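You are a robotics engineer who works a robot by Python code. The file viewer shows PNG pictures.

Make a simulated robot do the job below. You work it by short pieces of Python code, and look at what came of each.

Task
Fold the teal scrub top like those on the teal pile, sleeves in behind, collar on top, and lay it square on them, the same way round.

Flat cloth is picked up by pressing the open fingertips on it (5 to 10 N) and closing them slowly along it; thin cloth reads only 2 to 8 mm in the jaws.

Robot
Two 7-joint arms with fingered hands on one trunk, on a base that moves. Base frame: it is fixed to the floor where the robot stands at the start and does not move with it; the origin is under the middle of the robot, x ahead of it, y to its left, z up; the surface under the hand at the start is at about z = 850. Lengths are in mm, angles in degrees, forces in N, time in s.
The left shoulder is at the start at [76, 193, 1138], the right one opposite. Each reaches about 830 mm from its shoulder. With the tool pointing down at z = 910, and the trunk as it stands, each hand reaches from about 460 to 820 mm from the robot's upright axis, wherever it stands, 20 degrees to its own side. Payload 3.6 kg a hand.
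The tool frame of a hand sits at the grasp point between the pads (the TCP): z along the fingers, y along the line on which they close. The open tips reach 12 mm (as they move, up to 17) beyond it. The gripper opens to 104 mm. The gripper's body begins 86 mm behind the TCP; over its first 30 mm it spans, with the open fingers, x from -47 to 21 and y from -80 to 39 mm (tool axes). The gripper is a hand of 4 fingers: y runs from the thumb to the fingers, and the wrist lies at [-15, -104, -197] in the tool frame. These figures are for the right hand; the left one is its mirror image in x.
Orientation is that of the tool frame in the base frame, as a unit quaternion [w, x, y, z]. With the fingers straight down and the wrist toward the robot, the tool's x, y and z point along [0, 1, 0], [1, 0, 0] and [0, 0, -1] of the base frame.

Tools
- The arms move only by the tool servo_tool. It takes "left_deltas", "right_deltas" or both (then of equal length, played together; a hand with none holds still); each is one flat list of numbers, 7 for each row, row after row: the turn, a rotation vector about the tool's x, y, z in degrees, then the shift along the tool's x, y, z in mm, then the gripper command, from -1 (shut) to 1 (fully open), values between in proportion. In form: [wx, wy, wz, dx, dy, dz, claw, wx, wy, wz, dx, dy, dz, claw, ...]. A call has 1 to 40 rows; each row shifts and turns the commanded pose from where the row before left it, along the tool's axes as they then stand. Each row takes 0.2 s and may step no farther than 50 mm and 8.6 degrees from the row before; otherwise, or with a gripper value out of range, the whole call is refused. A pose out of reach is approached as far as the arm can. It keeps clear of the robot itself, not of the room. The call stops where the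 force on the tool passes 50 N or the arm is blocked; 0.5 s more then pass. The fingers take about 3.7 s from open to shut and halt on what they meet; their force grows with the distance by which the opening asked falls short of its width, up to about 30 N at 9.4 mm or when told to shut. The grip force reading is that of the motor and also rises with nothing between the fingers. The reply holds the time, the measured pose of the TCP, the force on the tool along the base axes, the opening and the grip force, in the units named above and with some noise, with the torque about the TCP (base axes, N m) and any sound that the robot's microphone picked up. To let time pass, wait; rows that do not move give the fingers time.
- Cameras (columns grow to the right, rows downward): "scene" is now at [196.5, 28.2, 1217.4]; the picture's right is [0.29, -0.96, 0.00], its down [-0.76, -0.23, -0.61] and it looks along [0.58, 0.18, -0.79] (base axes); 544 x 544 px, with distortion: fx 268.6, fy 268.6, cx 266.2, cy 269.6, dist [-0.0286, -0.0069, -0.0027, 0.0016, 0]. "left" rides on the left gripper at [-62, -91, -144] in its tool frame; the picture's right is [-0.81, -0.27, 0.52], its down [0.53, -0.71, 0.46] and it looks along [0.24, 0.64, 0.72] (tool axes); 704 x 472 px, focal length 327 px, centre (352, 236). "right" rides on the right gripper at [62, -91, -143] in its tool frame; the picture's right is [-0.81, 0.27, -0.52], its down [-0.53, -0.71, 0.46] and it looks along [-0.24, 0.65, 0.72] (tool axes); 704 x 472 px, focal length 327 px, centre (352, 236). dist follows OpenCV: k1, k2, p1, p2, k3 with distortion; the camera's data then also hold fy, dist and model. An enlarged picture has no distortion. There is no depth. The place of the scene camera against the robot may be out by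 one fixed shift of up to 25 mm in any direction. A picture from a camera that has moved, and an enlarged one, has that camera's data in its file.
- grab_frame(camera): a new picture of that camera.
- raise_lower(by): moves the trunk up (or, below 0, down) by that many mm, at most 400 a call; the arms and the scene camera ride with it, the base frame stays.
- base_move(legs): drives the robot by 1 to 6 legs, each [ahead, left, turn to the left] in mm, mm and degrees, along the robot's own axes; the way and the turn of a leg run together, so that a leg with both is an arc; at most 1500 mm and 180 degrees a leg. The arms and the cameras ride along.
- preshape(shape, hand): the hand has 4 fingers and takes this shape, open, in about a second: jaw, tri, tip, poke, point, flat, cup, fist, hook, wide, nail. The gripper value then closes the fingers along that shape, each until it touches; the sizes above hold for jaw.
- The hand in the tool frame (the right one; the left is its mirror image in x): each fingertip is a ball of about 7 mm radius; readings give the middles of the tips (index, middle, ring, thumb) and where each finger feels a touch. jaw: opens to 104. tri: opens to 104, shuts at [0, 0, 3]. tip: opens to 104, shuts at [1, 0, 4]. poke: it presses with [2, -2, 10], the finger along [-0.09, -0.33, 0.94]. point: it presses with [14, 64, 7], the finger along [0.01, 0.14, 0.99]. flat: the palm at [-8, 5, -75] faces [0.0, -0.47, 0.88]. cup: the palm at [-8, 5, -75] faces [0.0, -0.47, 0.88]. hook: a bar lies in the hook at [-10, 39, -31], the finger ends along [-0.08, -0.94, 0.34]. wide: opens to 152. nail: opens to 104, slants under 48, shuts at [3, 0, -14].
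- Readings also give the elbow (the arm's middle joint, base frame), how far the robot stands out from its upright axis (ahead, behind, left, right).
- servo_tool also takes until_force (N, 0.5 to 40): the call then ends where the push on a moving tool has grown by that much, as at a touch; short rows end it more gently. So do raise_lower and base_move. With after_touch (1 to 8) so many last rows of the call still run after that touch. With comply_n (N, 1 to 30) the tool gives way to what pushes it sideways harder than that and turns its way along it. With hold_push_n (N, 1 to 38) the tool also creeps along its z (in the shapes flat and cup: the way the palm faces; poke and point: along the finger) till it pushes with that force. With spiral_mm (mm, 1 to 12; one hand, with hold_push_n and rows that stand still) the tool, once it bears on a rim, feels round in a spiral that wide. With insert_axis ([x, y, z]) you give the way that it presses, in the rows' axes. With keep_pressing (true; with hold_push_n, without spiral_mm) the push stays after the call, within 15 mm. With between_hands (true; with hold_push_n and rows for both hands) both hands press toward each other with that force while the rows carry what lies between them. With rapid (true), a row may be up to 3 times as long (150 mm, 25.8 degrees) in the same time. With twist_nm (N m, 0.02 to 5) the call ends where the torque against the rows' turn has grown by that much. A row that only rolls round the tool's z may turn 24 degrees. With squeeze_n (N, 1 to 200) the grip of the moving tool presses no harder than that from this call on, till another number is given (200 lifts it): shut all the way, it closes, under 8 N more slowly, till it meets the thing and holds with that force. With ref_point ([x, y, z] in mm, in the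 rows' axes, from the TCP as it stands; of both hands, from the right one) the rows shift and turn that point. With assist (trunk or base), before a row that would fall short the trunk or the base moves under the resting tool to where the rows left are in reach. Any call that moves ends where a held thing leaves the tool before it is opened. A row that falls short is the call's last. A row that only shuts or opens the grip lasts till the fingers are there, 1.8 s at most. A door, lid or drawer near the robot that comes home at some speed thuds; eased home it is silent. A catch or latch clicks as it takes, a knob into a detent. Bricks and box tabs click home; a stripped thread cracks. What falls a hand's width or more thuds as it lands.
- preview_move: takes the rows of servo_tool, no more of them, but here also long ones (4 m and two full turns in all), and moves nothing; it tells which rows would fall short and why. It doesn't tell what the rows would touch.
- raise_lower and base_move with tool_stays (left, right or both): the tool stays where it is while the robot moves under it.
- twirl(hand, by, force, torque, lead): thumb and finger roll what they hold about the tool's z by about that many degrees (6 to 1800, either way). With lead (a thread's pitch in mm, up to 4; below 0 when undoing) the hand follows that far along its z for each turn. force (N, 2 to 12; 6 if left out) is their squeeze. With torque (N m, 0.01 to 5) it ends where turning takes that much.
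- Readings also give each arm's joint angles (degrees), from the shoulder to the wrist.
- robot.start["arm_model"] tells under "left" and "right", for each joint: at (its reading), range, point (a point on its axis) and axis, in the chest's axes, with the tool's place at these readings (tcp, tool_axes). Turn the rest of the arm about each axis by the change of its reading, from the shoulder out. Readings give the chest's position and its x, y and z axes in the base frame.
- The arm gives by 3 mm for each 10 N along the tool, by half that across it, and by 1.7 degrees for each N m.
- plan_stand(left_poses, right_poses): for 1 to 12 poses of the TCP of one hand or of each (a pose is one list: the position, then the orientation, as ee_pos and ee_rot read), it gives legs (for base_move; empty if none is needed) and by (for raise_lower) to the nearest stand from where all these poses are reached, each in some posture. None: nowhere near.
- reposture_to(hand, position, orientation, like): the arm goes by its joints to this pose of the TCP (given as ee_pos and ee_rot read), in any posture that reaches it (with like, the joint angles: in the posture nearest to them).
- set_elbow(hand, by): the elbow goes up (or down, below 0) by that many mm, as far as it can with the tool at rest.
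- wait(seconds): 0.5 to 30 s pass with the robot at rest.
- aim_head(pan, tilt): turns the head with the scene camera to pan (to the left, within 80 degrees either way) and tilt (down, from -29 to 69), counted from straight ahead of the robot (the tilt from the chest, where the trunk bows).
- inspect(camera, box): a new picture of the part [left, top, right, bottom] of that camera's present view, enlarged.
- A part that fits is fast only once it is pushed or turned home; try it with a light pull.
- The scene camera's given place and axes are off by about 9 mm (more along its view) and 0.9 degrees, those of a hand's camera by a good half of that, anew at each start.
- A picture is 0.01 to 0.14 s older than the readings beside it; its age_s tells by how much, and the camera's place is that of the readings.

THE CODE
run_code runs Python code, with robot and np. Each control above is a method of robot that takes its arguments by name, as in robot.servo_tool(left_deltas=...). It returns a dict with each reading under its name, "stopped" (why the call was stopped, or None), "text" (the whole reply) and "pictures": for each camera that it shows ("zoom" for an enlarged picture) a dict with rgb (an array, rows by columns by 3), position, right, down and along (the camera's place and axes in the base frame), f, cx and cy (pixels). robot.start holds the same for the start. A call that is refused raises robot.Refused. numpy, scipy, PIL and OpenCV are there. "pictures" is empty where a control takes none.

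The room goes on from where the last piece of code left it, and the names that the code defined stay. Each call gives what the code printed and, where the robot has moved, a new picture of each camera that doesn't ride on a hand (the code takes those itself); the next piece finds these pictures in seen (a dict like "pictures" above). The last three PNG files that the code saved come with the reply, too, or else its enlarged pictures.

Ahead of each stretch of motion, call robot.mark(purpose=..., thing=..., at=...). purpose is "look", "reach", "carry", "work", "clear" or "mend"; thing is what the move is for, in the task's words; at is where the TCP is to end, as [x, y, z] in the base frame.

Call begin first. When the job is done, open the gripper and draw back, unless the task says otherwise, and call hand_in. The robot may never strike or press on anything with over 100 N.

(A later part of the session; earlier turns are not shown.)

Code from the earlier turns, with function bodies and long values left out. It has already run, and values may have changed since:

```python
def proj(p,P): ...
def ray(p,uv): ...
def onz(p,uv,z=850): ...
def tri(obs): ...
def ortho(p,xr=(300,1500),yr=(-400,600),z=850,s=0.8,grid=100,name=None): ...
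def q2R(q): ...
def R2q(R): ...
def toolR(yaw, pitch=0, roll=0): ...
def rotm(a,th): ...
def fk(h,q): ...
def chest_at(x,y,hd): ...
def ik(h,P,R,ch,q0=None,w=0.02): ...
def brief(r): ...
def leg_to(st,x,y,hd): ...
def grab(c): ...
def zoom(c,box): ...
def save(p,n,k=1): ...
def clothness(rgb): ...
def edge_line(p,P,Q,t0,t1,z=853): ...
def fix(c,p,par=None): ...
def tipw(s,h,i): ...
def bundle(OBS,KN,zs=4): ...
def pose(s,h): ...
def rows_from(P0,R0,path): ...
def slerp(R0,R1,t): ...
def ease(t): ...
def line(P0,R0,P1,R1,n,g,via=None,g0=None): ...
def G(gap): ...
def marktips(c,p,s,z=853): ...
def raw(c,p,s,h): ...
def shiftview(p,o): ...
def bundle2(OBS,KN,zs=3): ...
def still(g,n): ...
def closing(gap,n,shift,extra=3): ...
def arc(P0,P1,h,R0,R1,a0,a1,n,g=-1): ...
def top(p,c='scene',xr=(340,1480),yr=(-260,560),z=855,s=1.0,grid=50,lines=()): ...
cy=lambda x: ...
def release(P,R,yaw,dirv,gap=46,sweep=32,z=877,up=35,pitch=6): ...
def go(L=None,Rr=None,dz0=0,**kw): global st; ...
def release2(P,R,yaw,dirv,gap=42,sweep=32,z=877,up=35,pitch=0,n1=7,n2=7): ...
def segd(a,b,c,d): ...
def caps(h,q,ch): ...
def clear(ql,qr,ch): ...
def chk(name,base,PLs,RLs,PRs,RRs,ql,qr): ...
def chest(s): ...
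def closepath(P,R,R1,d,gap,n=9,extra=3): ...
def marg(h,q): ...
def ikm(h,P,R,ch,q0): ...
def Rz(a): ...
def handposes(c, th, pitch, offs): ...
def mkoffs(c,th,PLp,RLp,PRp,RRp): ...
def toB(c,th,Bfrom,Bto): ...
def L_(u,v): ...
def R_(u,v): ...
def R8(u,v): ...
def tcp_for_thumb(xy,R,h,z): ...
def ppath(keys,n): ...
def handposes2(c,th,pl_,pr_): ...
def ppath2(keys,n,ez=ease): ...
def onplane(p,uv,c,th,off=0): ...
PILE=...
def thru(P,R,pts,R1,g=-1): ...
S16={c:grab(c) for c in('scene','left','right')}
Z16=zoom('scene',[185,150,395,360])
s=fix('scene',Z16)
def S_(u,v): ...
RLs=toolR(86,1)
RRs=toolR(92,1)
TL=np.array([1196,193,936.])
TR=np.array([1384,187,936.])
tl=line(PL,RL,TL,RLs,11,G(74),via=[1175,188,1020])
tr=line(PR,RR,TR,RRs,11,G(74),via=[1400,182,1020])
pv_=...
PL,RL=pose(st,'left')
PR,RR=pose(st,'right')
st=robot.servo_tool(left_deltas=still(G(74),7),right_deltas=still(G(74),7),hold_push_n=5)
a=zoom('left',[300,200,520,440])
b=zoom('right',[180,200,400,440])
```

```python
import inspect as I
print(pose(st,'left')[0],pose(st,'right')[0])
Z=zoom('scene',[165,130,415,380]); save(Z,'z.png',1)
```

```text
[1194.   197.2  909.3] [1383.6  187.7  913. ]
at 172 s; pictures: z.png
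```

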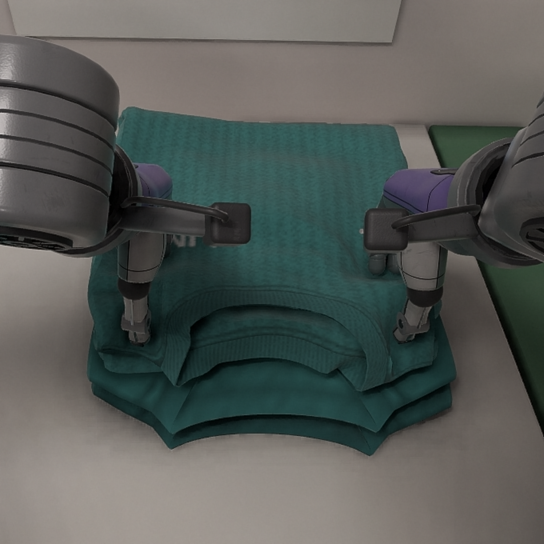

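```python
PL,RL=pose(st,'left');PR,RR=pose(st,'right')
robot.mark(purpose='work',thing='teal scrub top',at=[1194,183,905])
n=7
L=[(PL+[0,-14*i/n,0],RL,G(74+30*i/n)) for i in range(1,n+1)]
R_=[(PR+[0,-14*i/n,0],RR,G(74+30*i/n)) for i in range(1,n+1)]
go(L,R_,hold_push_n=5.5)
print(st['text'])
Z=zoom('scene',[165,130,415,380]); save(Z,'z.png',1.5)
save(grab('left'),'l.png');save(grab('right'),'r.png')
```

```text
t: 173.8
left_ee_pos: [1194.2, 183.0, 905.7]
left_ee_rot: [0.0, 0.033, 0.999, 0.014]
left_force: [-0.4, -0.7, 3.8]
left_wrist_torque: [0.22, -0.03, 0.0]
left_finger_gap: 96.8
left_grasp_force: 0.0
left_shape: jaw
left_fingertips: [[-6.0, 59.8, 1.6], [11.2, 61.9, 4.3], [27.7, 61.3, -0.2], [0.8, -58.7, 1.1]]
left_joint angles: [134.5, 36.1, -114.4, 122.5, 50.3, -68.6, 94.7]
left_elbow: [904.9, 15.0, 1195.0]
right_ee_pos: [1383.2, 173.4, 911.8]
right_ee_rot: [0.001, -0.016, 1.0, 0.011]
right_force: [-0.1, -0.3, 0.9]
right_wrist_torque: [0.04, -0.01, -0.01]
right_finger_gap: 103.2
right_grasp_force: 0.1
right_shape: jaw
right_fingertips: [[6.6, 56.9, 2.6], [-11.1, 58.7, 4.1], [-27.7, 59.3, -0.5], [0.0, -59.3, 0.4]]
right_joint angles: [88.4, 46.0, -60.5, 127.7, 39.5, -92.9, 65.6]
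right_elbow: [1660.0, -38.0, 1029.0]
left joints allow a turn about the tool's z of: [50.0, -100.0]
right joints allow a turn about the tool's z of: [100.0, -230.0]
trunk travel left (down, up): [-373.0, 163.0]
robot x, y, heading: [1259.0, -322.3, 90.3]
stands out: [580.0, 270.0, 430.0, 470.0]
chest position: [1261.2, -264.1, 1150.6]
chest axes: [[-0.0023, 0.8649, -0.502], [-1.0, -0.0027, 0.0], [-0.0013, 0.502, 0.8649]]
head pan, tilt: [0.1, 47.9]
at 176 s; pictures: scene, z.png, l.png, r.png
```

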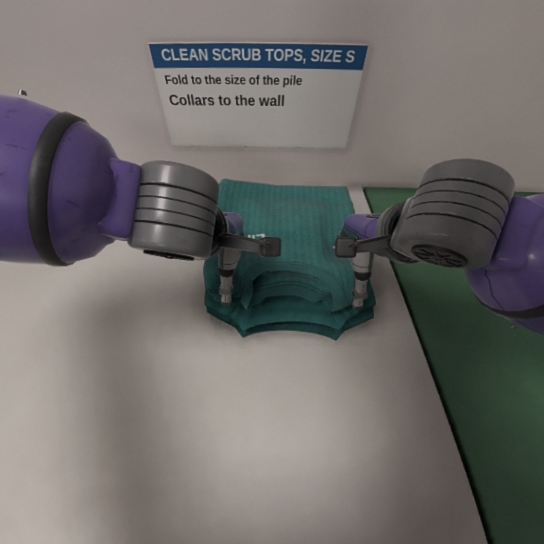

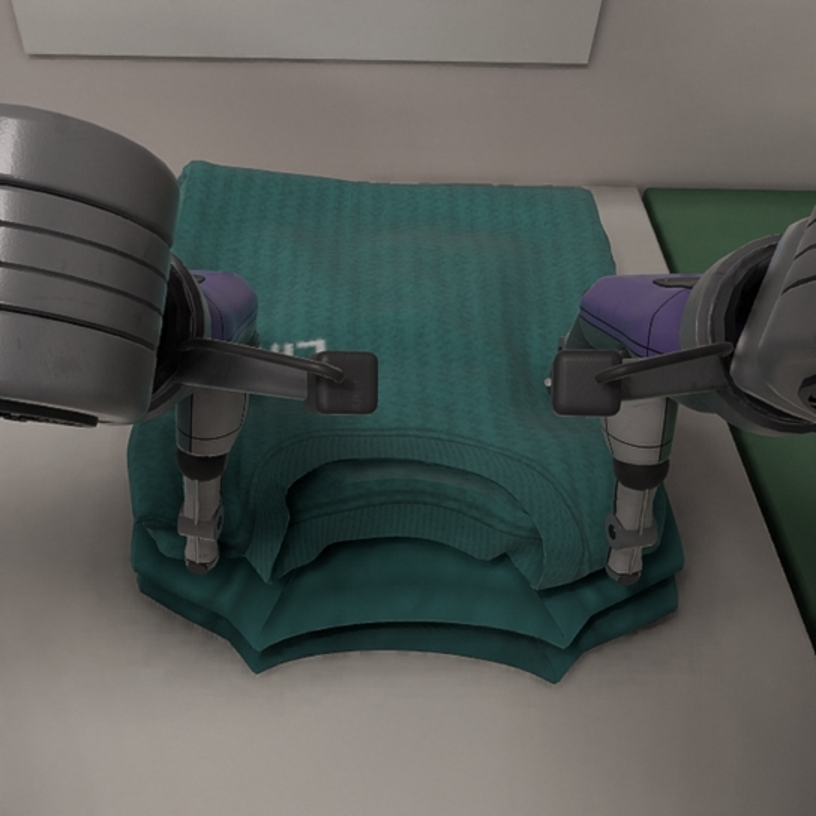

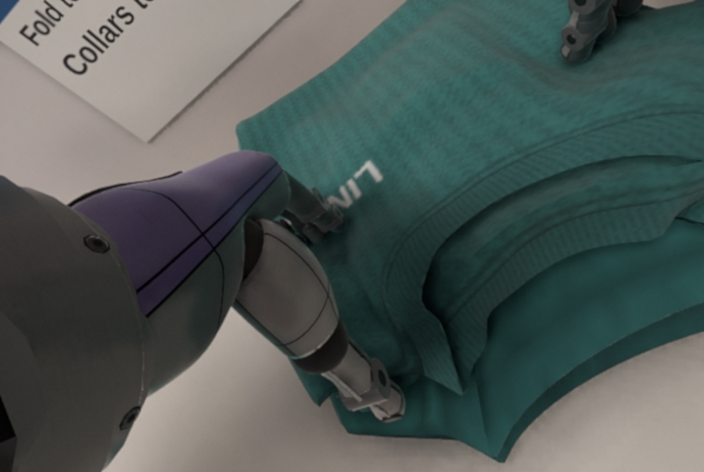

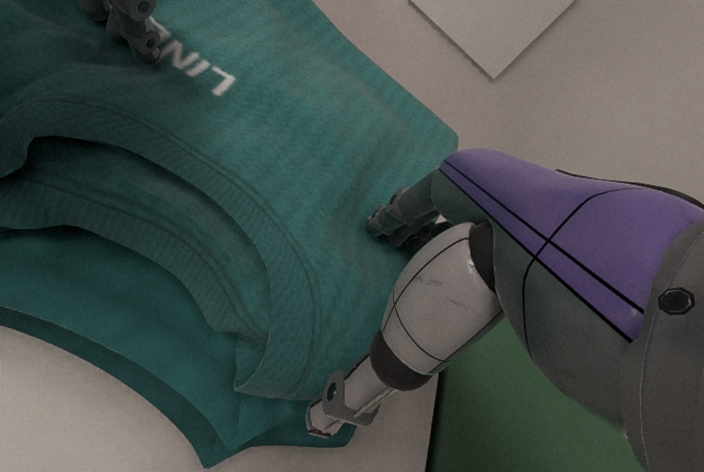

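```python
Zl=zoom('left',[280,120,704,472]); Zr=zoom('right',[0,120,424,472])
save(Zl,'l.png',1.4);save(Zr,'r.png',1.4)
Z=zoom('scene',[185,150,395,360])
save(top(Z,xr=(1100,1500),yr=(40,520),s=1.8,z=905,lines=PILE),'t.png')
print(Zl['rgb'].shape,Zr['rgb'].shape,Z['rgb'].shape)
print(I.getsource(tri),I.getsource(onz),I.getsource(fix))
```

```text
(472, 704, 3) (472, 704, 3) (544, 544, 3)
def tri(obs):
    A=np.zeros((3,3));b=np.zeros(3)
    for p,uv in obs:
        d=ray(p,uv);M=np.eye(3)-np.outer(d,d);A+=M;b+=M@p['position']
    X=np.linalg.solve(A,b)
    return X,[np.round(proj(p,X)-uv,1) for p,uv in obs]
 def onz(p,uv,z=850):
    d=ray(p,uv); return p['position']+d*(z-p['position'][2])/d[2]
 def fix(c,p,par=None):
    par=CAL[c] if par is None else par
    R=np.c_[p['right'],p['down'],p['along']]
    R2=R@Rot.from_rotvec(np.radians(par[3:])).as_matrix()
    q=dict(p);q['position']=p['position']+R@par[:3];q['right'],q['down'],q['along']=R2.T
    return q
at 180 s; pictures: l.png, r.png, t.png
```

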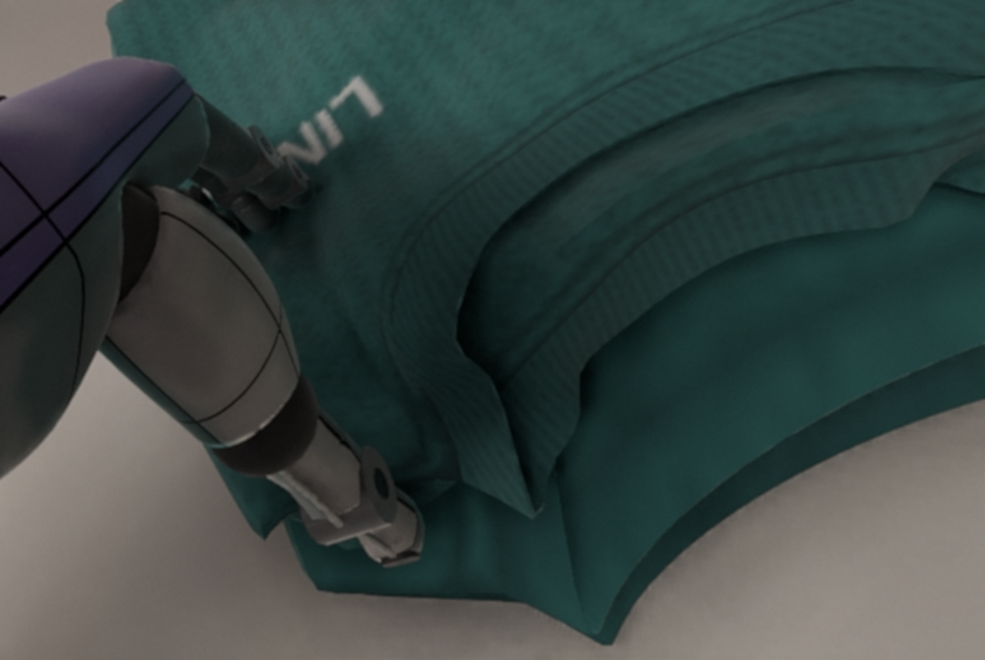

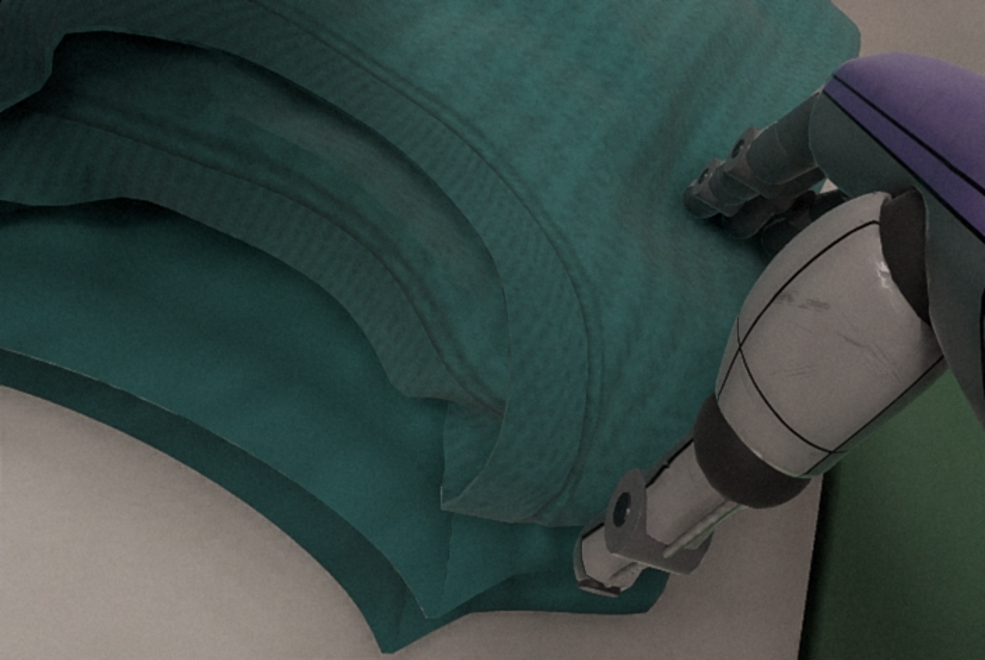

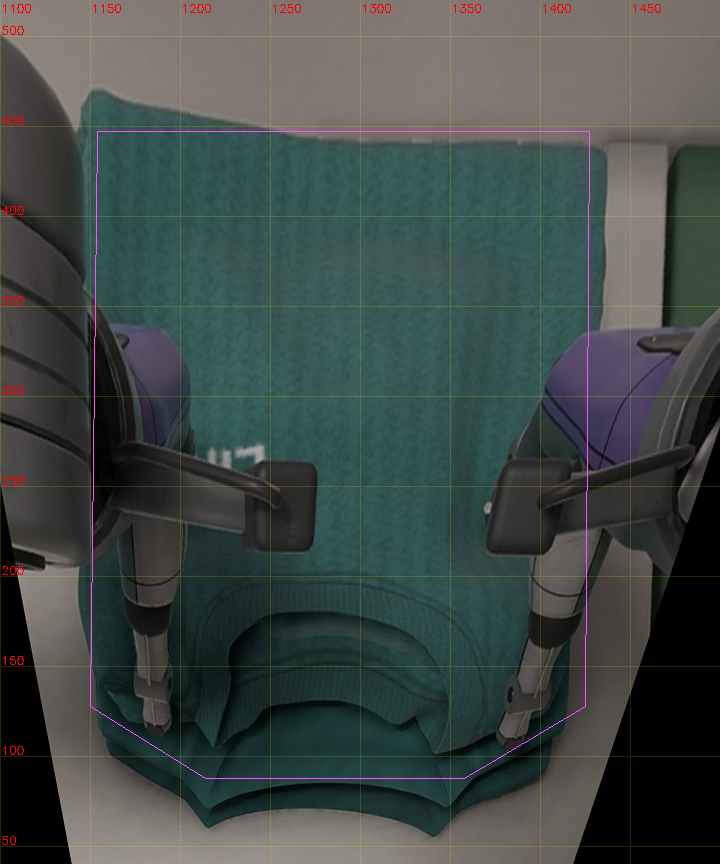

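```python
fl,fr,fs=fix('left',Zl),fix('right',Zr),fix('scene',Z)
def sc(x,y,z=905): return proj(fs,np.array([x,y,z]))
def o(px,py): return sc(1100+px/1.8,520-py/1.8)
k=1.4
print('L tip',tri([(fl,np.array([537,516])/k),(fs,o(215,746))]))
print('R tip',tri([(fr,np.array([443,510])/k),(fs,o(437,754))]))
print('pile L tip',tri([(fl,np.array([590,636])/k),(fs,o(211,808))]))
print('pile R tip',tri([(fr,np.array([430,618])/k),(fs,o(448,808))]))
print('pile2 L tip',tri([(fl,np.array([610,645])/k),(fs,o(208,828))]))
print('pile2 R tip',tri([(fr,np.array([386,654])/k),(fs,o(435,837))]))
print('far L corner',tri([(fl,np.array([107,12])/k),(fs,o(95,90))]))
print('far R corner',tri([(fr,np.array([858,35])/k),(fs,o(603,148))]))
l=grab('left');r=grab('right')
Zl2=zoom('left',[380,0,704,217]);Zr2=zoom('right',[0,0,324,217])
save(Zl2,'l.png',1.4);save(Zr2,'r.png',1.4)
```

```text
L tip (array([1219.61555359,  116.58275602,  887.11304024]), [array([-3.8,  0.6]), array([2. , 0.8])])
R tip (array([1350.75491717,  115.55037191,  881.8467541 ]), [array([-1.6, -1.7]), array([1.3, 0.3])])
pile L tip (array([1214.30305975,   93.0674013 ,  864.91680119]), [array([ 1.1, -0.1]), array([-0.6, -0.2])])
pile R tip (array([1365.68266665,   97.81409777,  855.78234908]), [array([-1.3, -1. ]), array([0.9, 0.1])])
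pile2 L tip (array([1212.20163995,   91.59301855,  842.55908979]), [array([-2.7,  0.4]), array([1.5, 0.5])])
pile2 R tip (array([1363.19994981,   88.57018472,  837.11705841]), [array([-1.3, -1.1]), array([1. , 0.2])])
far L corner (array([1159.6430442 ,  412.03172308,  936.98342382]), [array([ 0.5, -2.6]), array([-1.9,  1.5])])
far R corner (array([1437.81567011,  446.02592495,  899.8790981 ]), [array([0.1, 0.1]), array([-0.2,  0.1])])
at 184 s; pictures: l.png, r.png
```

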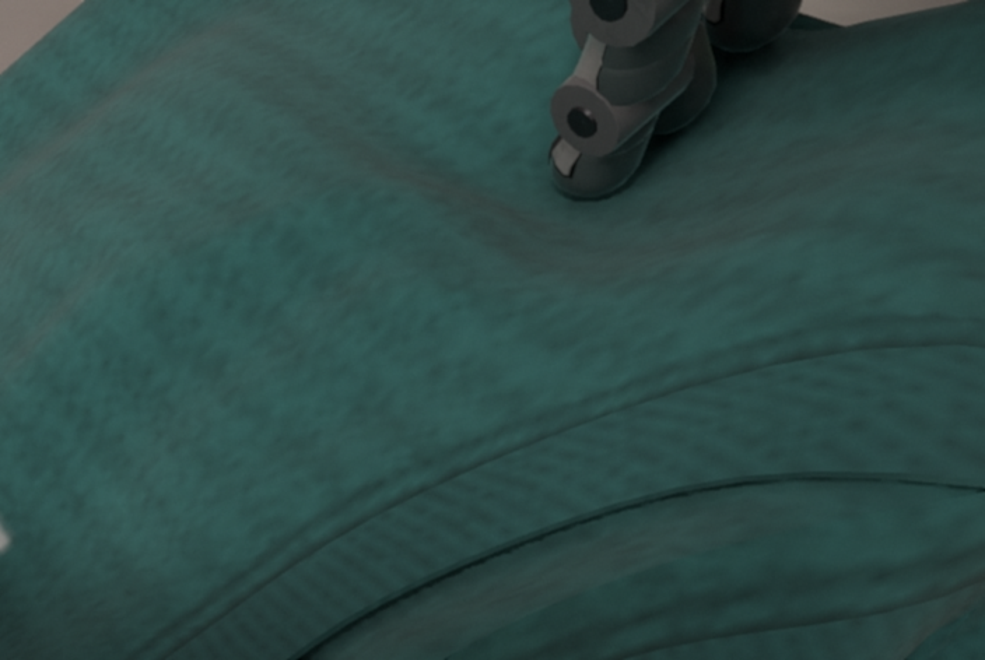

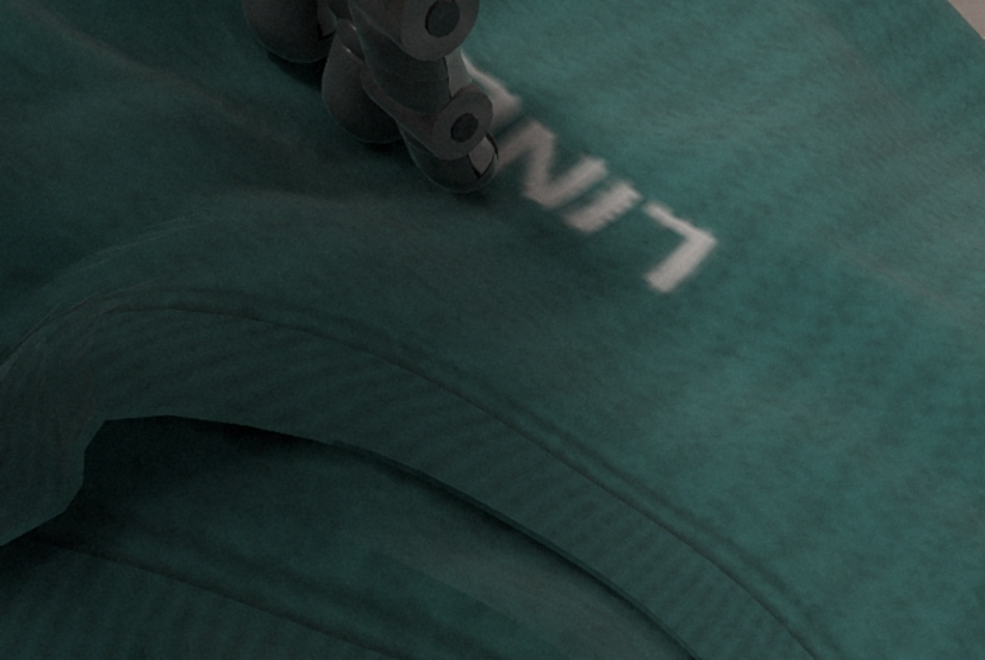

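```python
PL,RL=pose(st,'left');PR,RR=pose(st,'right')
tipsL=np.array([[-6,59,3],[11,59,4],[28,60,0],[0,-60,2]]);tipsR=tipsL*[-1,1,1]
for p in (-4,0,4):
    print(p,np.round(tipsL@toolR(86,p).T,1).tolist())
for rl in (-4,4):
    print('roll',rl,np.round(tipsL@toolR(86,0,rl).T,1).tolist())
def pv(L,R_):
    r=robot.preview_move(left_deltas=rows_from(PL,RL,L),right_deltas=rows_from(PR,RR,R_));print(r['text'])
for p in (-4,4):
  pv([(np.array([1196,140,935]),RL,1),(np.array([1196,96,900]),toolR(86,p),1),(np.array([1196,70,897]),toolR(86,p),1)],
   [(np.array([1380,140,935]),RR,1),(np.array([1380,90,900]),toolR(92,p),1),(np.array([1380,64,897]),toolR(92,p),1)])
```

```text
-4 [[10.1, 58.1, -7.1], [-6.9, 59.2, -8.1], [-23.8, 61.7, -4.2], [-4.2, -59.8, 2.2]]
0 [[10.1, 58.4, -3.0], [-6.9, 59.6, -4.0], [-23.7, 61.8, 0.0], [-4.2, -59.9, -2.0]]
4 [[10.1, 58.5, 1.1], [-6.8, 59.8, 0.1], [-23.8, 61.7, 4.2], [-4.2, -59.6, -6.2]]
roll -4 [[10.3, 58.4, -2.6], [-6.6, 59.6, -4.8], [-23.7, 61.8, -2.0], [-4.0, -59.9, -2.0]]
roll 4 [[9.9, 58.5, -3.4], [-7.1, 59.6, -3.2], [-23.7, 61.8, 2.0], [-4.3, -59.8, -2.0]]
right hand would fall short: row 3 (row 3: joint 4 at its end (1 is at the shoulder); short by 13.0 mm and 0.0 degrees; the last pose is in reach with the trunk moved by 50.0 mm; with assist the robot looks for a place from which the rows are in reach)
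left fingertips at the last pose, as now bent (base frame): [[1206.0, 129.0, 889.0], [1189.0, 129.0, 887.0], [1173.0, 131.0, 891.0], [1192.0, 10.0, 900.0]]
right fingertips at the last pose, as now bent (base frame): [[1372.0, 120.0, 890.0], [1389.0, 123.0, 889.0], [1406.0, 124.0, 893.0], [1382.0, 5.0, 900.0]]
left hand would fall short: row 3 (row 3: joint 4 at its end (1 is at the shoulder); short by 10.0 mm and 0.0 degrees; the last pose is in reach with the trunk moved by 50.0 mm; with assist the robot looks for a place from which the rows are in reach)
right hand would fall short: row 2, 3 (row 2: joint 4 at its end (1 is at the shoulder); short by 14.0 mm and 1.0 degrees; the last pose is in reach with the trunk moved by 100.0 mm; with assist the robot looks for a place from which the rows are in reach)
left fingertips at the last pose, as now bent (base frame): [[1206.0, 130.0, 897.0], [1189.0, 130.0, 895.0], [1173.0, 131.0, 899.0], [1192.0, 10.0, 891.0]]
right fingertips at the last pose, as now bent (base frame): [[1372.0, 121.0, 898.0], [1389.0, 123.0, 897.0], [1406.0, 124.0, 901.0], [1382.0, 5.0, 892.0]]
at 187 s; pictures: scene
```

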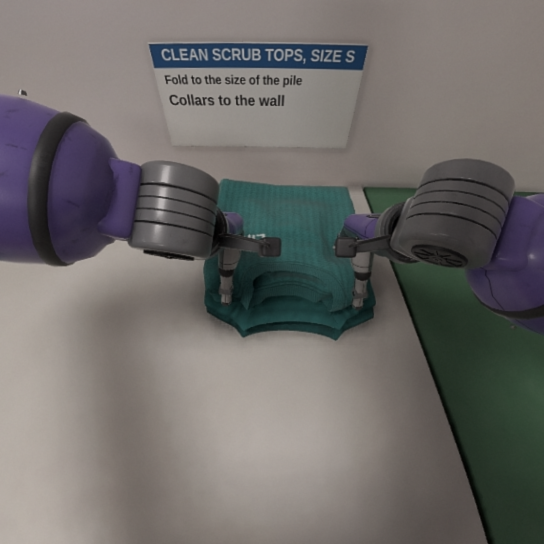

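```python
def tcp_for(tip,R,h):
    t=np.array([11,59,4.]) if h=='left' else np.array([-11,59,4.])
    return np.array(tip,float)-R@t
for p in (-8,-11):
  RL2,RR2=toolR(84,p,-3),toolR(94,p,3)
  print(np.round(tipsL@RL2.T,1).tolist(),np.round(tipsR@RR2.T,1).tolist())
  pv([(np.array([1196,140,935]),RL,1),(tcp_for([1190,155,899],RL2,'left'),RL2,1),(tcp_for([1190,128,893],RL2,'left'),RL2,1)],
   [(np.array([1380,140,935]),RR,1),(tcp_for([1386,149,899],RR2,'right'),RR2,1),(tcp_for([1386,122,893],RR2,'right'),RR2,1)])
```

```text
[[12.6, 57.0, -10.9], [-4.2, 58.6, -12.7], [-21.2, 62.0, -9.8], [-6.6, -59.3, 6.4]] [[-10.6, 57.4, -10.9], [6.3, 58.4, -12.7], [23.3, 61.2, -9.8], [4.5, -59.5, 6.4]]
every row is in reach
left fingertips at the last pose, as now bent (base frame): [[1207.0, 129.0, 894.0], [1190.0, 128.0, 891.0], [1174.0, 130.0, 894.0], [1187.0, 11.0, 913.0]]
right fingertips at the last pose, as now bent (base frame): [[1369.0, 119.0, 895.0], [1387.0, 122.0, 893.0], [1403.0, 124.0, 896.0], [1384.0, 5.0, 913.0]]
[[12.7, 56.3, -13.9], [-4.2, 57.9, -15.7], [-21.1, 61.4, -12.9], [-6.7, -58.9, 9.5]] [[-10.7, 56.7, -13.9], [6.2, 57.7, -15.7], [23.2, 60.7, -12.9], [4.6, -59.1, 9.5]]
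every row is in reach
left fingertips at the last pose, as now bent (base frame): [[1207.0, 129.0, 894.0], [1190.0, 128.0, 891.0], [1174.0, 131.0, 894.0], [1187.0, 12.0, 919.0]]
right fingertips at the last pose, as now bent (base frame): [[1369.0, 119.0, 895.0], [1386.0, 122.0, 893.0], [1403.0, 124.0, 896.0], [1385.0, 6.0, 919.0]]
at 189 s; pictures: scene
```

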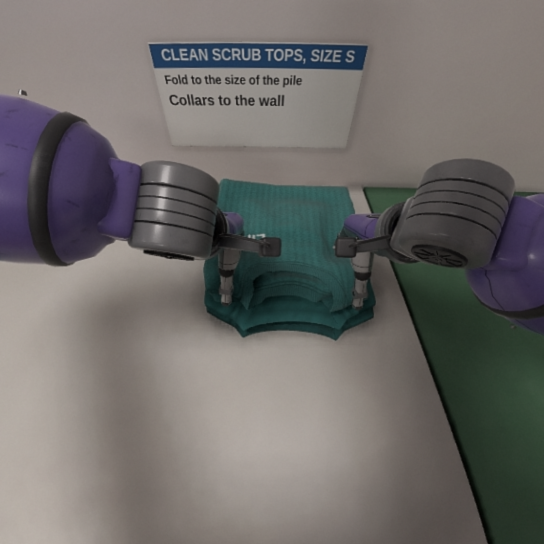

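```python
RL2,RR2=toolR(84,-8,-3),toolR(94,-8,3)
TL=tcp_for([1190,155,910],RL2,'left');TR=tcp_for([1386,149,910],RR2,'right')
robot.mark(purpose='reach',thing='teal scrub top',at=[float(v) for v in TL])
def arc(P0,R0,P1,R1,h,n):
    out=[]
    for i in range(1,n+1):
        t=i/n
        c1=P0+[0,0,h];c2=P1+[0,0,h*0.8]
        P=(1-t)**3*P0+3*t*(1-t)**2*c1+3*t*t*(1-t)*c2+t**3*P1
        out.append((P,slerp(R0,R1,ease(t)),1))
    return out
go(arc(PL,RL,TL,RL2,52,8),arc(PR,RR,TR,RR2,52,8),dz0=1)
brief(st)
Z=zoom('scene',[165,130,415,380]); save(Z,'z.png',1.5)
save(grab('left'),'l.png',1.3);save(grab('right'),'r.png',1.3)
```

```text
stopped : None
t : 192.1
left_ee_pos : [1193.9, 96.6, 922.4]
left_ee_rot : [0.021, 0.055, 0.995, -0.077]
left_force : [-0.6, 0.2, 0.3]
left_finger_gap : 95.6
left_grasp_force : 0.1
left_fingertips : [[-6.0, 59.8, 1.6], [11.0, 58.5, 4.0], [26.8, 58.9, -0.3], [0.1, -59.9, 0.4]]
left_joint angles : [138.7, 41.0, -111.6, 134.1, 64.2, -70.3, 93.8]
right_ee_pos : [1380.5, 90.1, 924.6]
right_ee_rot : [-0.025, -0.038, 0.996, -0.072]
right_force : [-0.2, 0.5, 0.8]
right_finger_gap : 96.0
right_grasp_force : 0.1
right_fingertips : [[6.6, 56.9, 2.6], [-11.1, 58.7, 4.1], [-27.7, 59.3, -0.5], [0.0, -59.9, 1.1]]
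right_joint angles : [86.7, 49.5, -54.6, 139.0, 54.2, -100.1, 70.4]
robot x, y, heading : [1259.0, -322.3, 90.3]
chest position : [1261.1, -263.6, 1150.2]
trunk travel left (down, up) : [-373.0, 163.0]
* left joints allow a turn about the tool's z of : [240.0, -130.0]
* right joints allow a turn about the tool's z of : [130.0, -240.0]
at 195 s; pictures: scene, z.png, l.png, r.png
```

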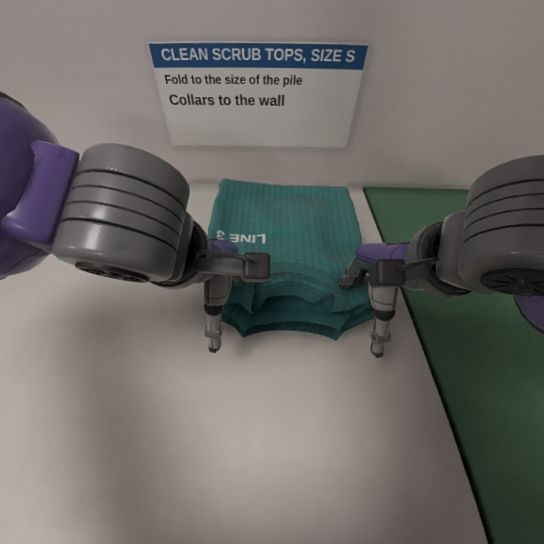

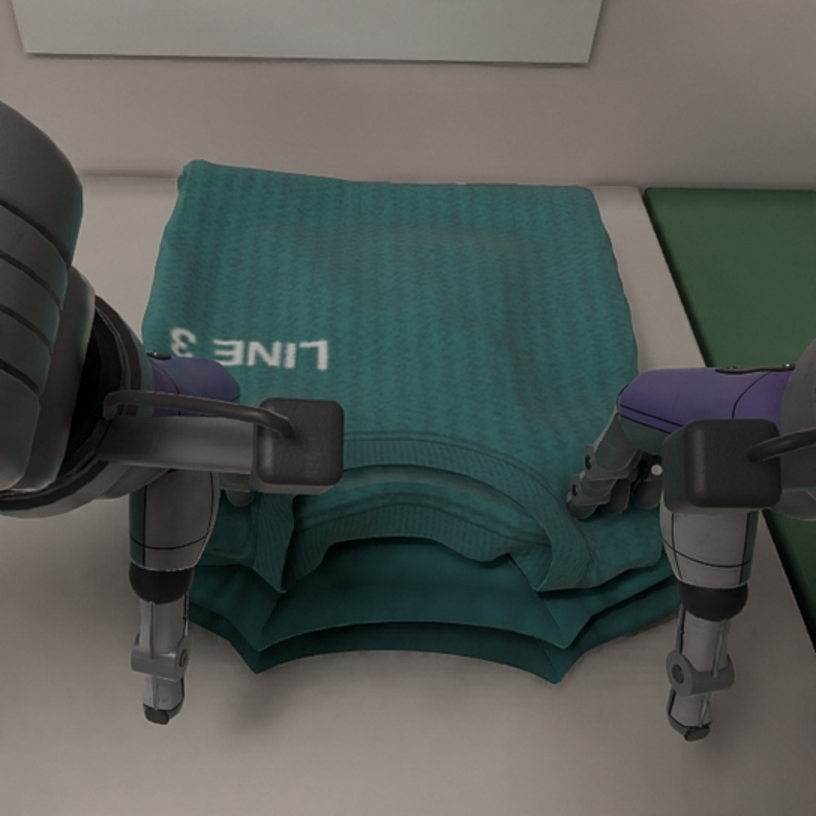

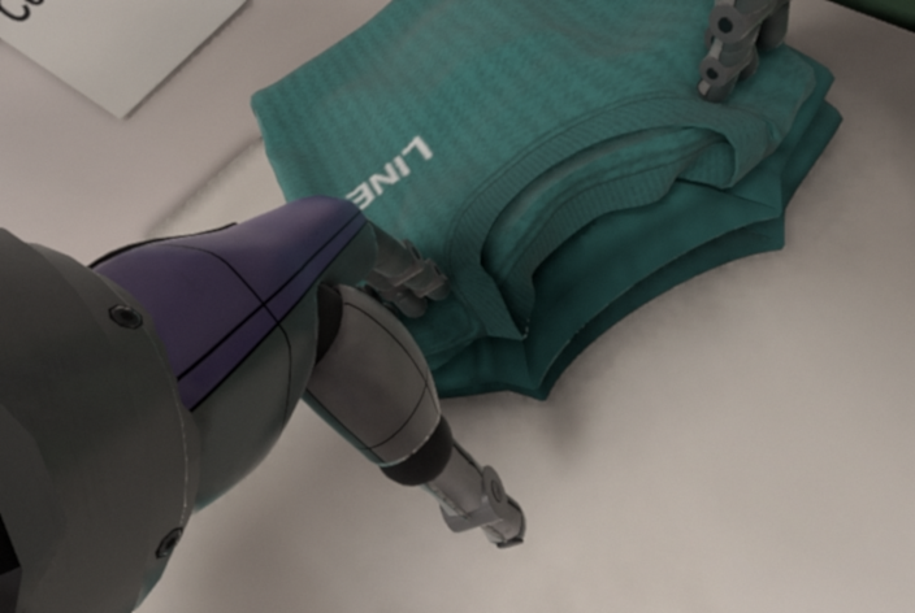

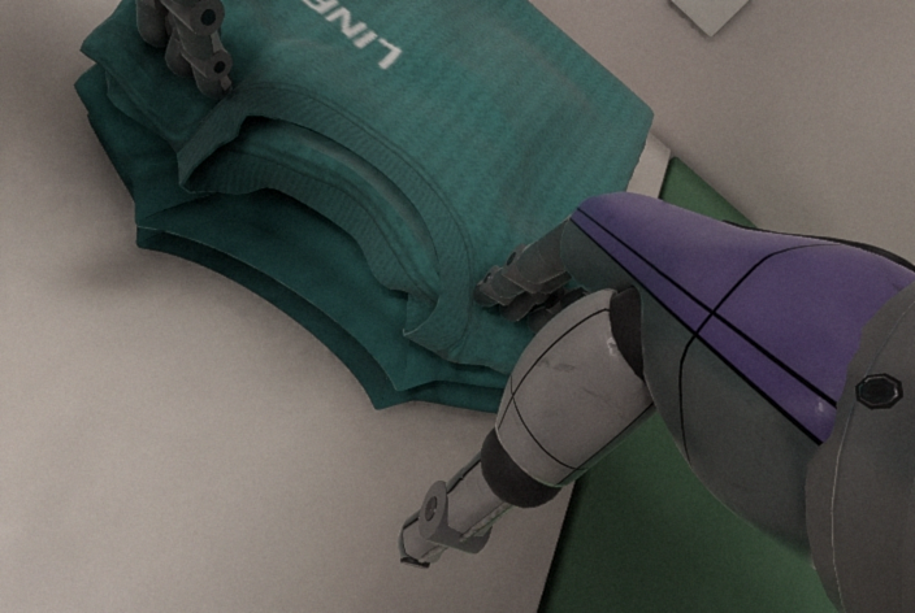

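```python
PL,RL=pose(st,'left');PR,RR=pose(st,'right')
robot.mark(purpose='work',thing='teal scrub top',at=[1194,78,908])
def stroke(P,R):
    o=[(P+[0,-1,-4],R,1),(P+[0,-2,-8],R,1),(P+[0,-3,-10],R,1)]
    o+=[(P+[0,-3-3.2*i,-10-0.3*i],R,1) for i in range(1,6)]
    return o
go(stroke(PL,RL),stroke(PR,RR),hold_push_n=3.5)
brief(st)
Z=zoom('scene',[165,130,415,380]); save(Z,'z.png',1.5)
save(grab('left'),'l.png',1.3);save(grab('right'),'r.png',1.3)
```

```text
stopped : None
t : 197.2
left_ee_pos : [1194.1, 79.0, 915.3]
left_ee_rot : [0.021, 0.055, 0.995, -0.075]
left_force : [-0.3, 1.0, 3.0]
left_finger_gap : 95.6
left_grasp_force : 0.2
left_fingertips : [[-6.0, 59.8, 1.6], [10.8, 58.7, 5.5], [27.2, 58.4, 0.2], [0.1, -59.9, 0.4]]
left_joint angles : [137.5, 41.1, -111.7, 137.8, 61.3, -72.2, 97.5]
right_ee_pos : [1380.3, 72.0, 915.6]
right_ee_rot : [-0.024, -0.038, 0.996, -0.071]
right_force : [0.2, 1.0, 1.4]
right_finger_gap : 96.4
right_grasp_force : 0.0
right_fingertips : [[6.6, 56.9, 2.6], [-11.1, 58.7, 4.1], [-27.7, 59.3, -0.5], [0.0, -59.9, 1.1]]
right_joint angles : [84.6, 50.5, -55.2, 142.7, 52.4, -100.6, 72.7]
robot x, y, heading : [1259.0, -322.3, 90.3]
chest position : [1261.2, -263.7, 1150.2]
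trunk travel left (down, up) : [-373.0, 163.0]
* left joints allow a turn about the tool's z of : [240.0, -130.0]
* right joints allow a turn about the tool's z of : [90.0, -240.0]
at 200 s; pictures: scene, z.png, l.png, r.png
```

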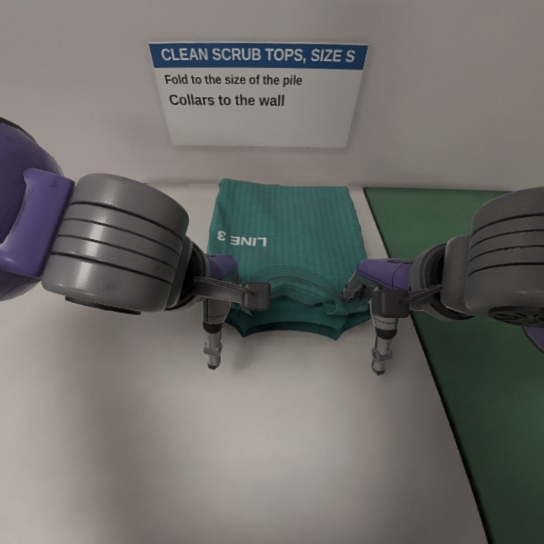

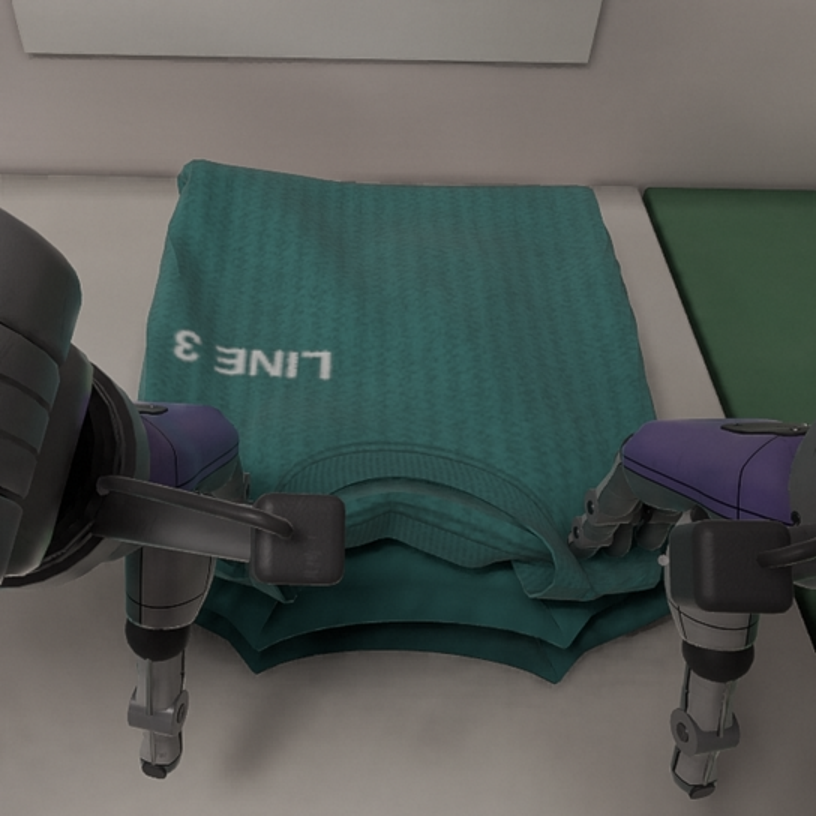

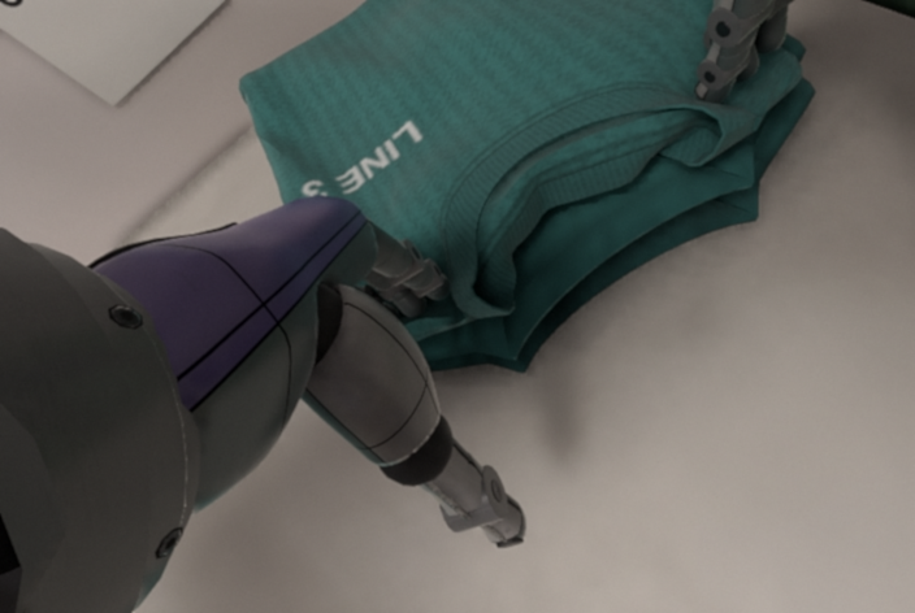

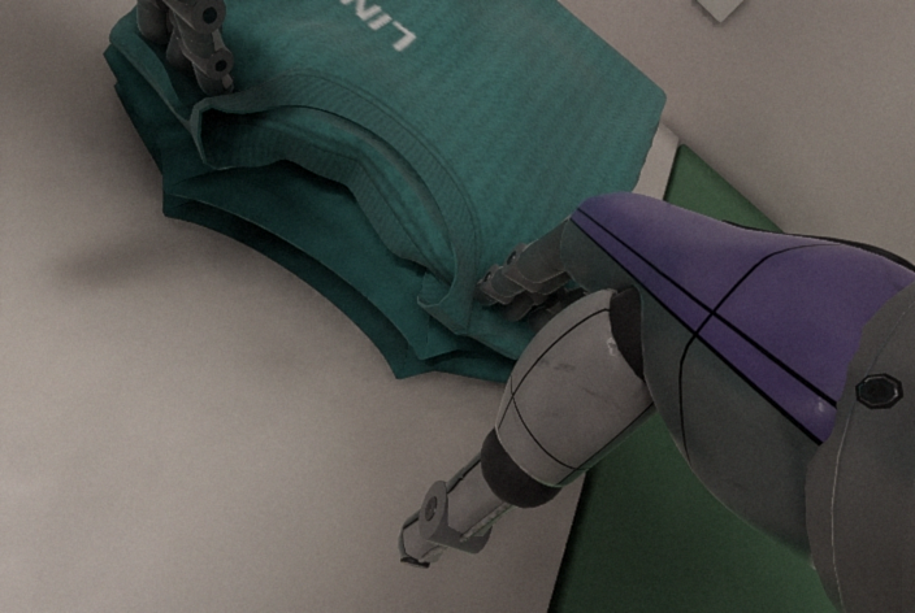

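```python
PL,RL=pose(st,'left');PR,RR=pose(st,'right')
EL=np.array([1090,110,1030.]);ER=np.array([1480,110,1030.])
robot.mark(purpose='clear',thing='teal scrub top',at=[float(v) for v in EL])
def up(P,R,E,RE):
    o=[(P+[0,0,5],R,1),(P+[0,0,16],R,1),(P+[0,0,36],R,1)]
    Q=P+[0,0,36];n=6;via=Q+[0,0,70]
    for i in range(1,n+1):
        t=1-(1-i/n)**1.4
        o.append(((1-t)**2*Q+2*t*(1-t)*via+t*t*E,slerp(R,RE,t),1))
    return o
L=up(PL,RL,EL,toolR(70,-8));R_=up(PR,RR,ER,toolR(104,-8))
r=robot.preview_move(left_deltas=rows_from(PL,RL,L),right_deltas=rows_from(PR,RR,R_));print(r['text'])
if 'every row is in reach' in r['text']:
    go(L,R_,dz0=1);brief(st)
    Z=zoom('scene',[185,150,395,360]); save(Z,'z.png',1.5)
    save(top(Z,xr=(1100,1500),yr=(40,520),s=1.8,z=900,lines=PILE),'t.png')
    l=grab('left');r_=grab('right')
    save(np.vstack([l['rgb'],r_['rgb']]),'lr.png',1.2)
```

```text
every row is in reach
left fingertips at the last pose, as now bent (base frame): [[1115.0, 162.0, 1017.0], [1099.0, 168.0, 1016.0], [1085.0, 175.0, 1020.0], [1070.0, 54.0, 1036.0]]
right fingertips at the last pose, as now bent (base frame): [[1461.0, 163.0, 1019.0], [1477.0, 169.0, 1018.0], [1493.0, 173.0, 1021.0], [1494.0, 53.0, 1037.0]]
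stopped : None
t : 203.2
left_ee_pos : [1089.6, 110.0, 1030.4]
left_ee_rot : [-0.011, 0.171, 0.983, -0.071]
left_force : [-0.2, -0.1, -0.1]
left_finger_gap : 95.6
left_grasp_force : 0.0
left_fingertips : [[-6.0, 59.8, 1.6], [10.6, 60.3, 3.6], [26.9, 59.7, 0.2], [0.1, -59.9, 0.4]]
left_joint angles : [151.2, 63.5, -103.7, 129.7, 88.5, -72.3, 48.0]
right_ee_pos : [1480.9, 109.9, 1030.3]
right_ee_rot : [0.007, -0.119, 0.99, -0.07]
right_force : [0.1, 0.1, 0.3]
right_finger_gap : 96.4
right_grasp_force : 0.1
right_fingertips : [[6.6, 56.9, 2.6], [-11.1, 58.7, 4.1], [-27.7, 59.3, -0.5], [0.0, -59.9, 1.1]]
right_joint angles : [101.1, 66.4, -45.7, 129.6, 80.2, -95.0, 43.6]
robot x, y, heading : [1259.0, -322.3, 90.3]
chest position : [1261.3, -263.6, 1150.3]
trunk travel left (down, up) : [-373.0, 163.0]
* left joints allow a turn about the tool's z of : [200.0, -150.0]
* right joints allow a turn about the tool's z of : [150.0, -200.0]
at 206 s; pictures: scene, z.png, t.png, lr.png
```

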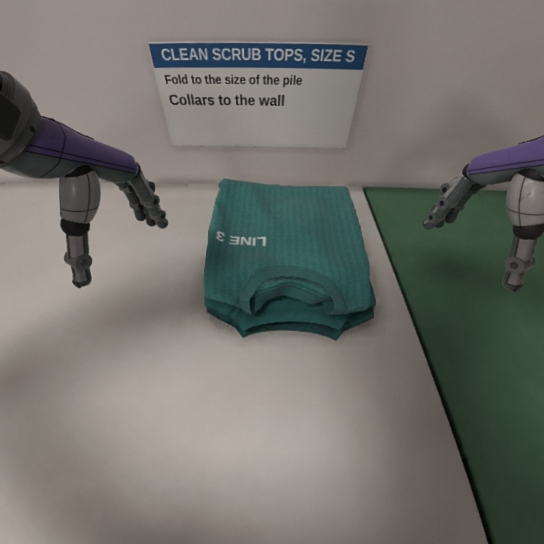

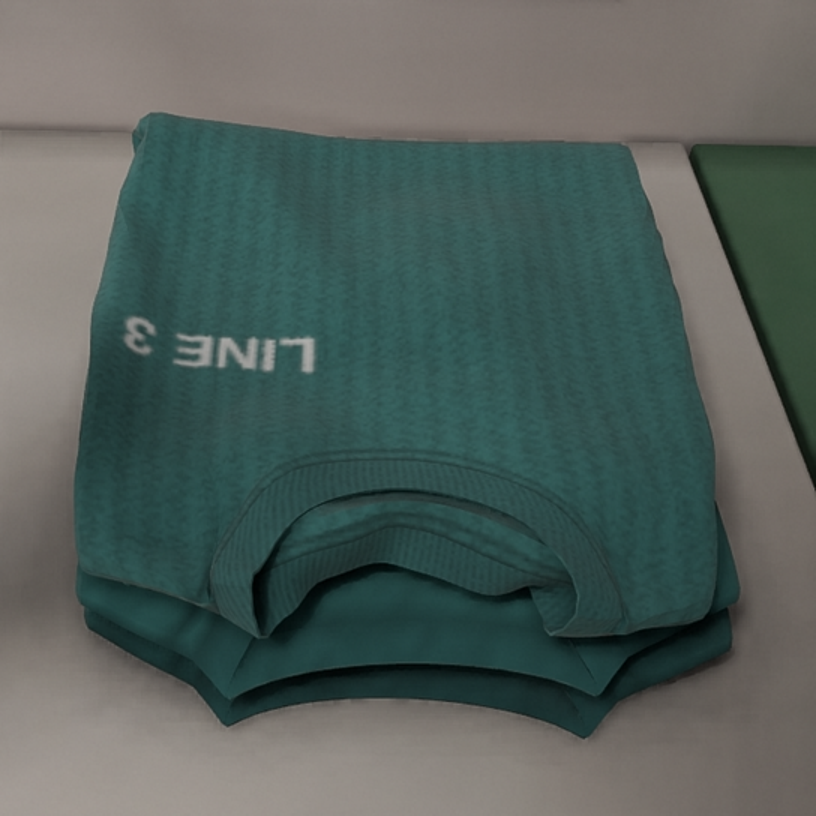

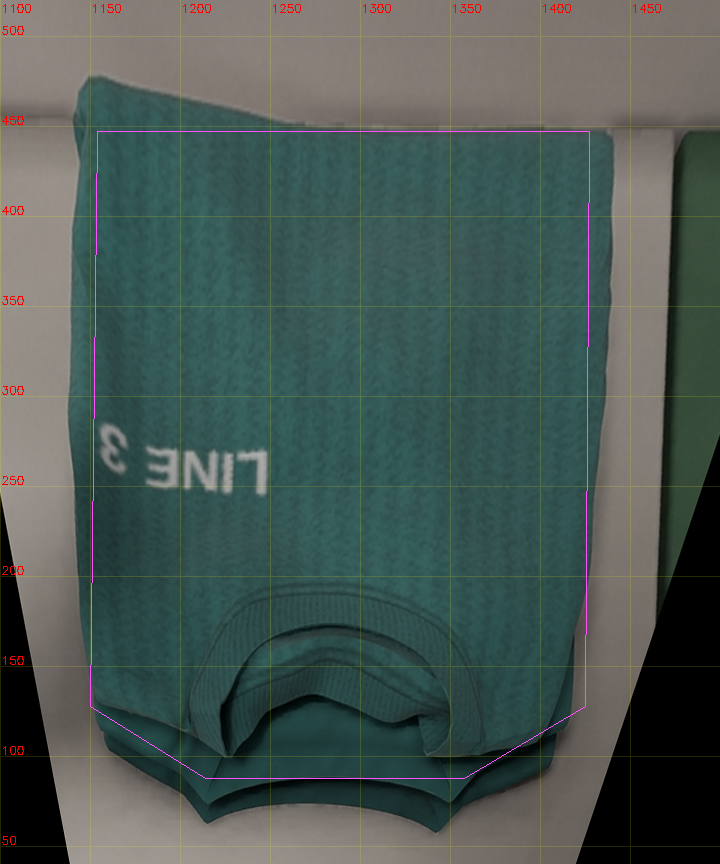

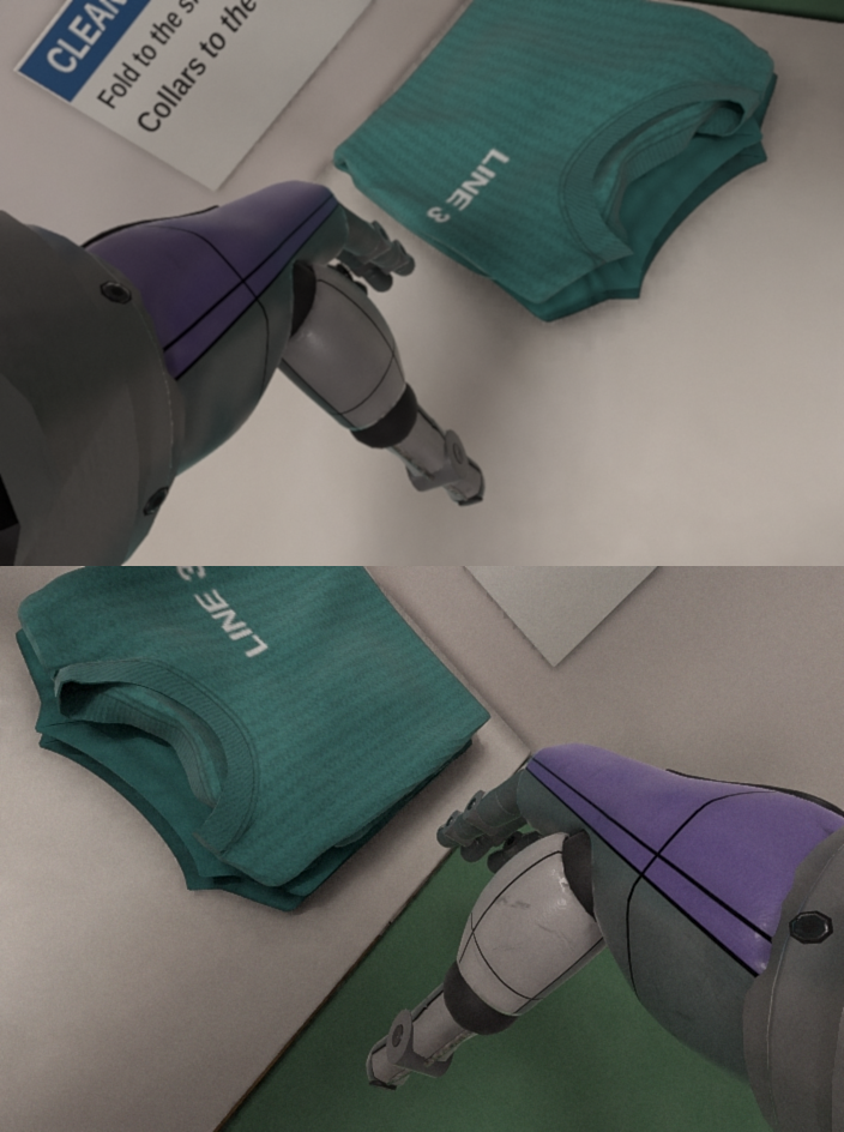

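```python
fl,fr,fs=fix('left',l),fix('right',r_),fix('scene',Z)
k=1.2
Lp=lambda u,v:(fl,np.array([u,v])/k);Rp=lambda u,v:(fr,np.array([u,v-566.4])/k);Sp=lambda u,v:(fs,np.array([u,v])/1.5)
for n,ob in dict(Ltip=[Lp(632,254),Rp(60,712),Sp(263,638)],Rtip=[Rp(196,843),Sp(551,636)],Lsh=[Lp(537,304),Sp(80,567)],
  farL=[Lp(334,153),Sp(150,113)],farR=[Rp(489,719),Sp(627,146)],pileLtip=[Lp(639,297),Rp(36,729),Sp(231,698)],pileRtip=[Rp(214,881),Sp(597,697)]).items():
    X,e=tri(ob);print(n,np.round(X),[x.tolist() for x in e])
save(zoom('right',[170,60,460,300]),'r.png',1.4);save(zoom('left',[250,80,560,290]),'l.png',1.4)
```

```text
Ltip [1227.  106.  893.] [[-0.0, 1.0], [-1.4, 2.3], [0.0, -4.5]]
Rtip [1343.  109.  882.] [[0.5, -1.5], [1.1, 1.9]]
Lsh [1155.  132.  901.] [[0.4, 1.7], [1.8, -2.1]]
farL [1155.  436.  922.] [[-0.2, -0.3], [-0.1, 0.5]]
farR [1427.  408.  921.] [[0.5, -0.6], [0.1, 1.2]]
pileLtip [1212.   93.  866.] [[-2.3, -3.2], [-3.3, 3.2], [-3.1, -0.5]]
pileRtip [1367.  104.  848.] [[-0.7, 1.9], [-1.6, -2.6]]
at 209 s; pictures: r.png, l.png
```

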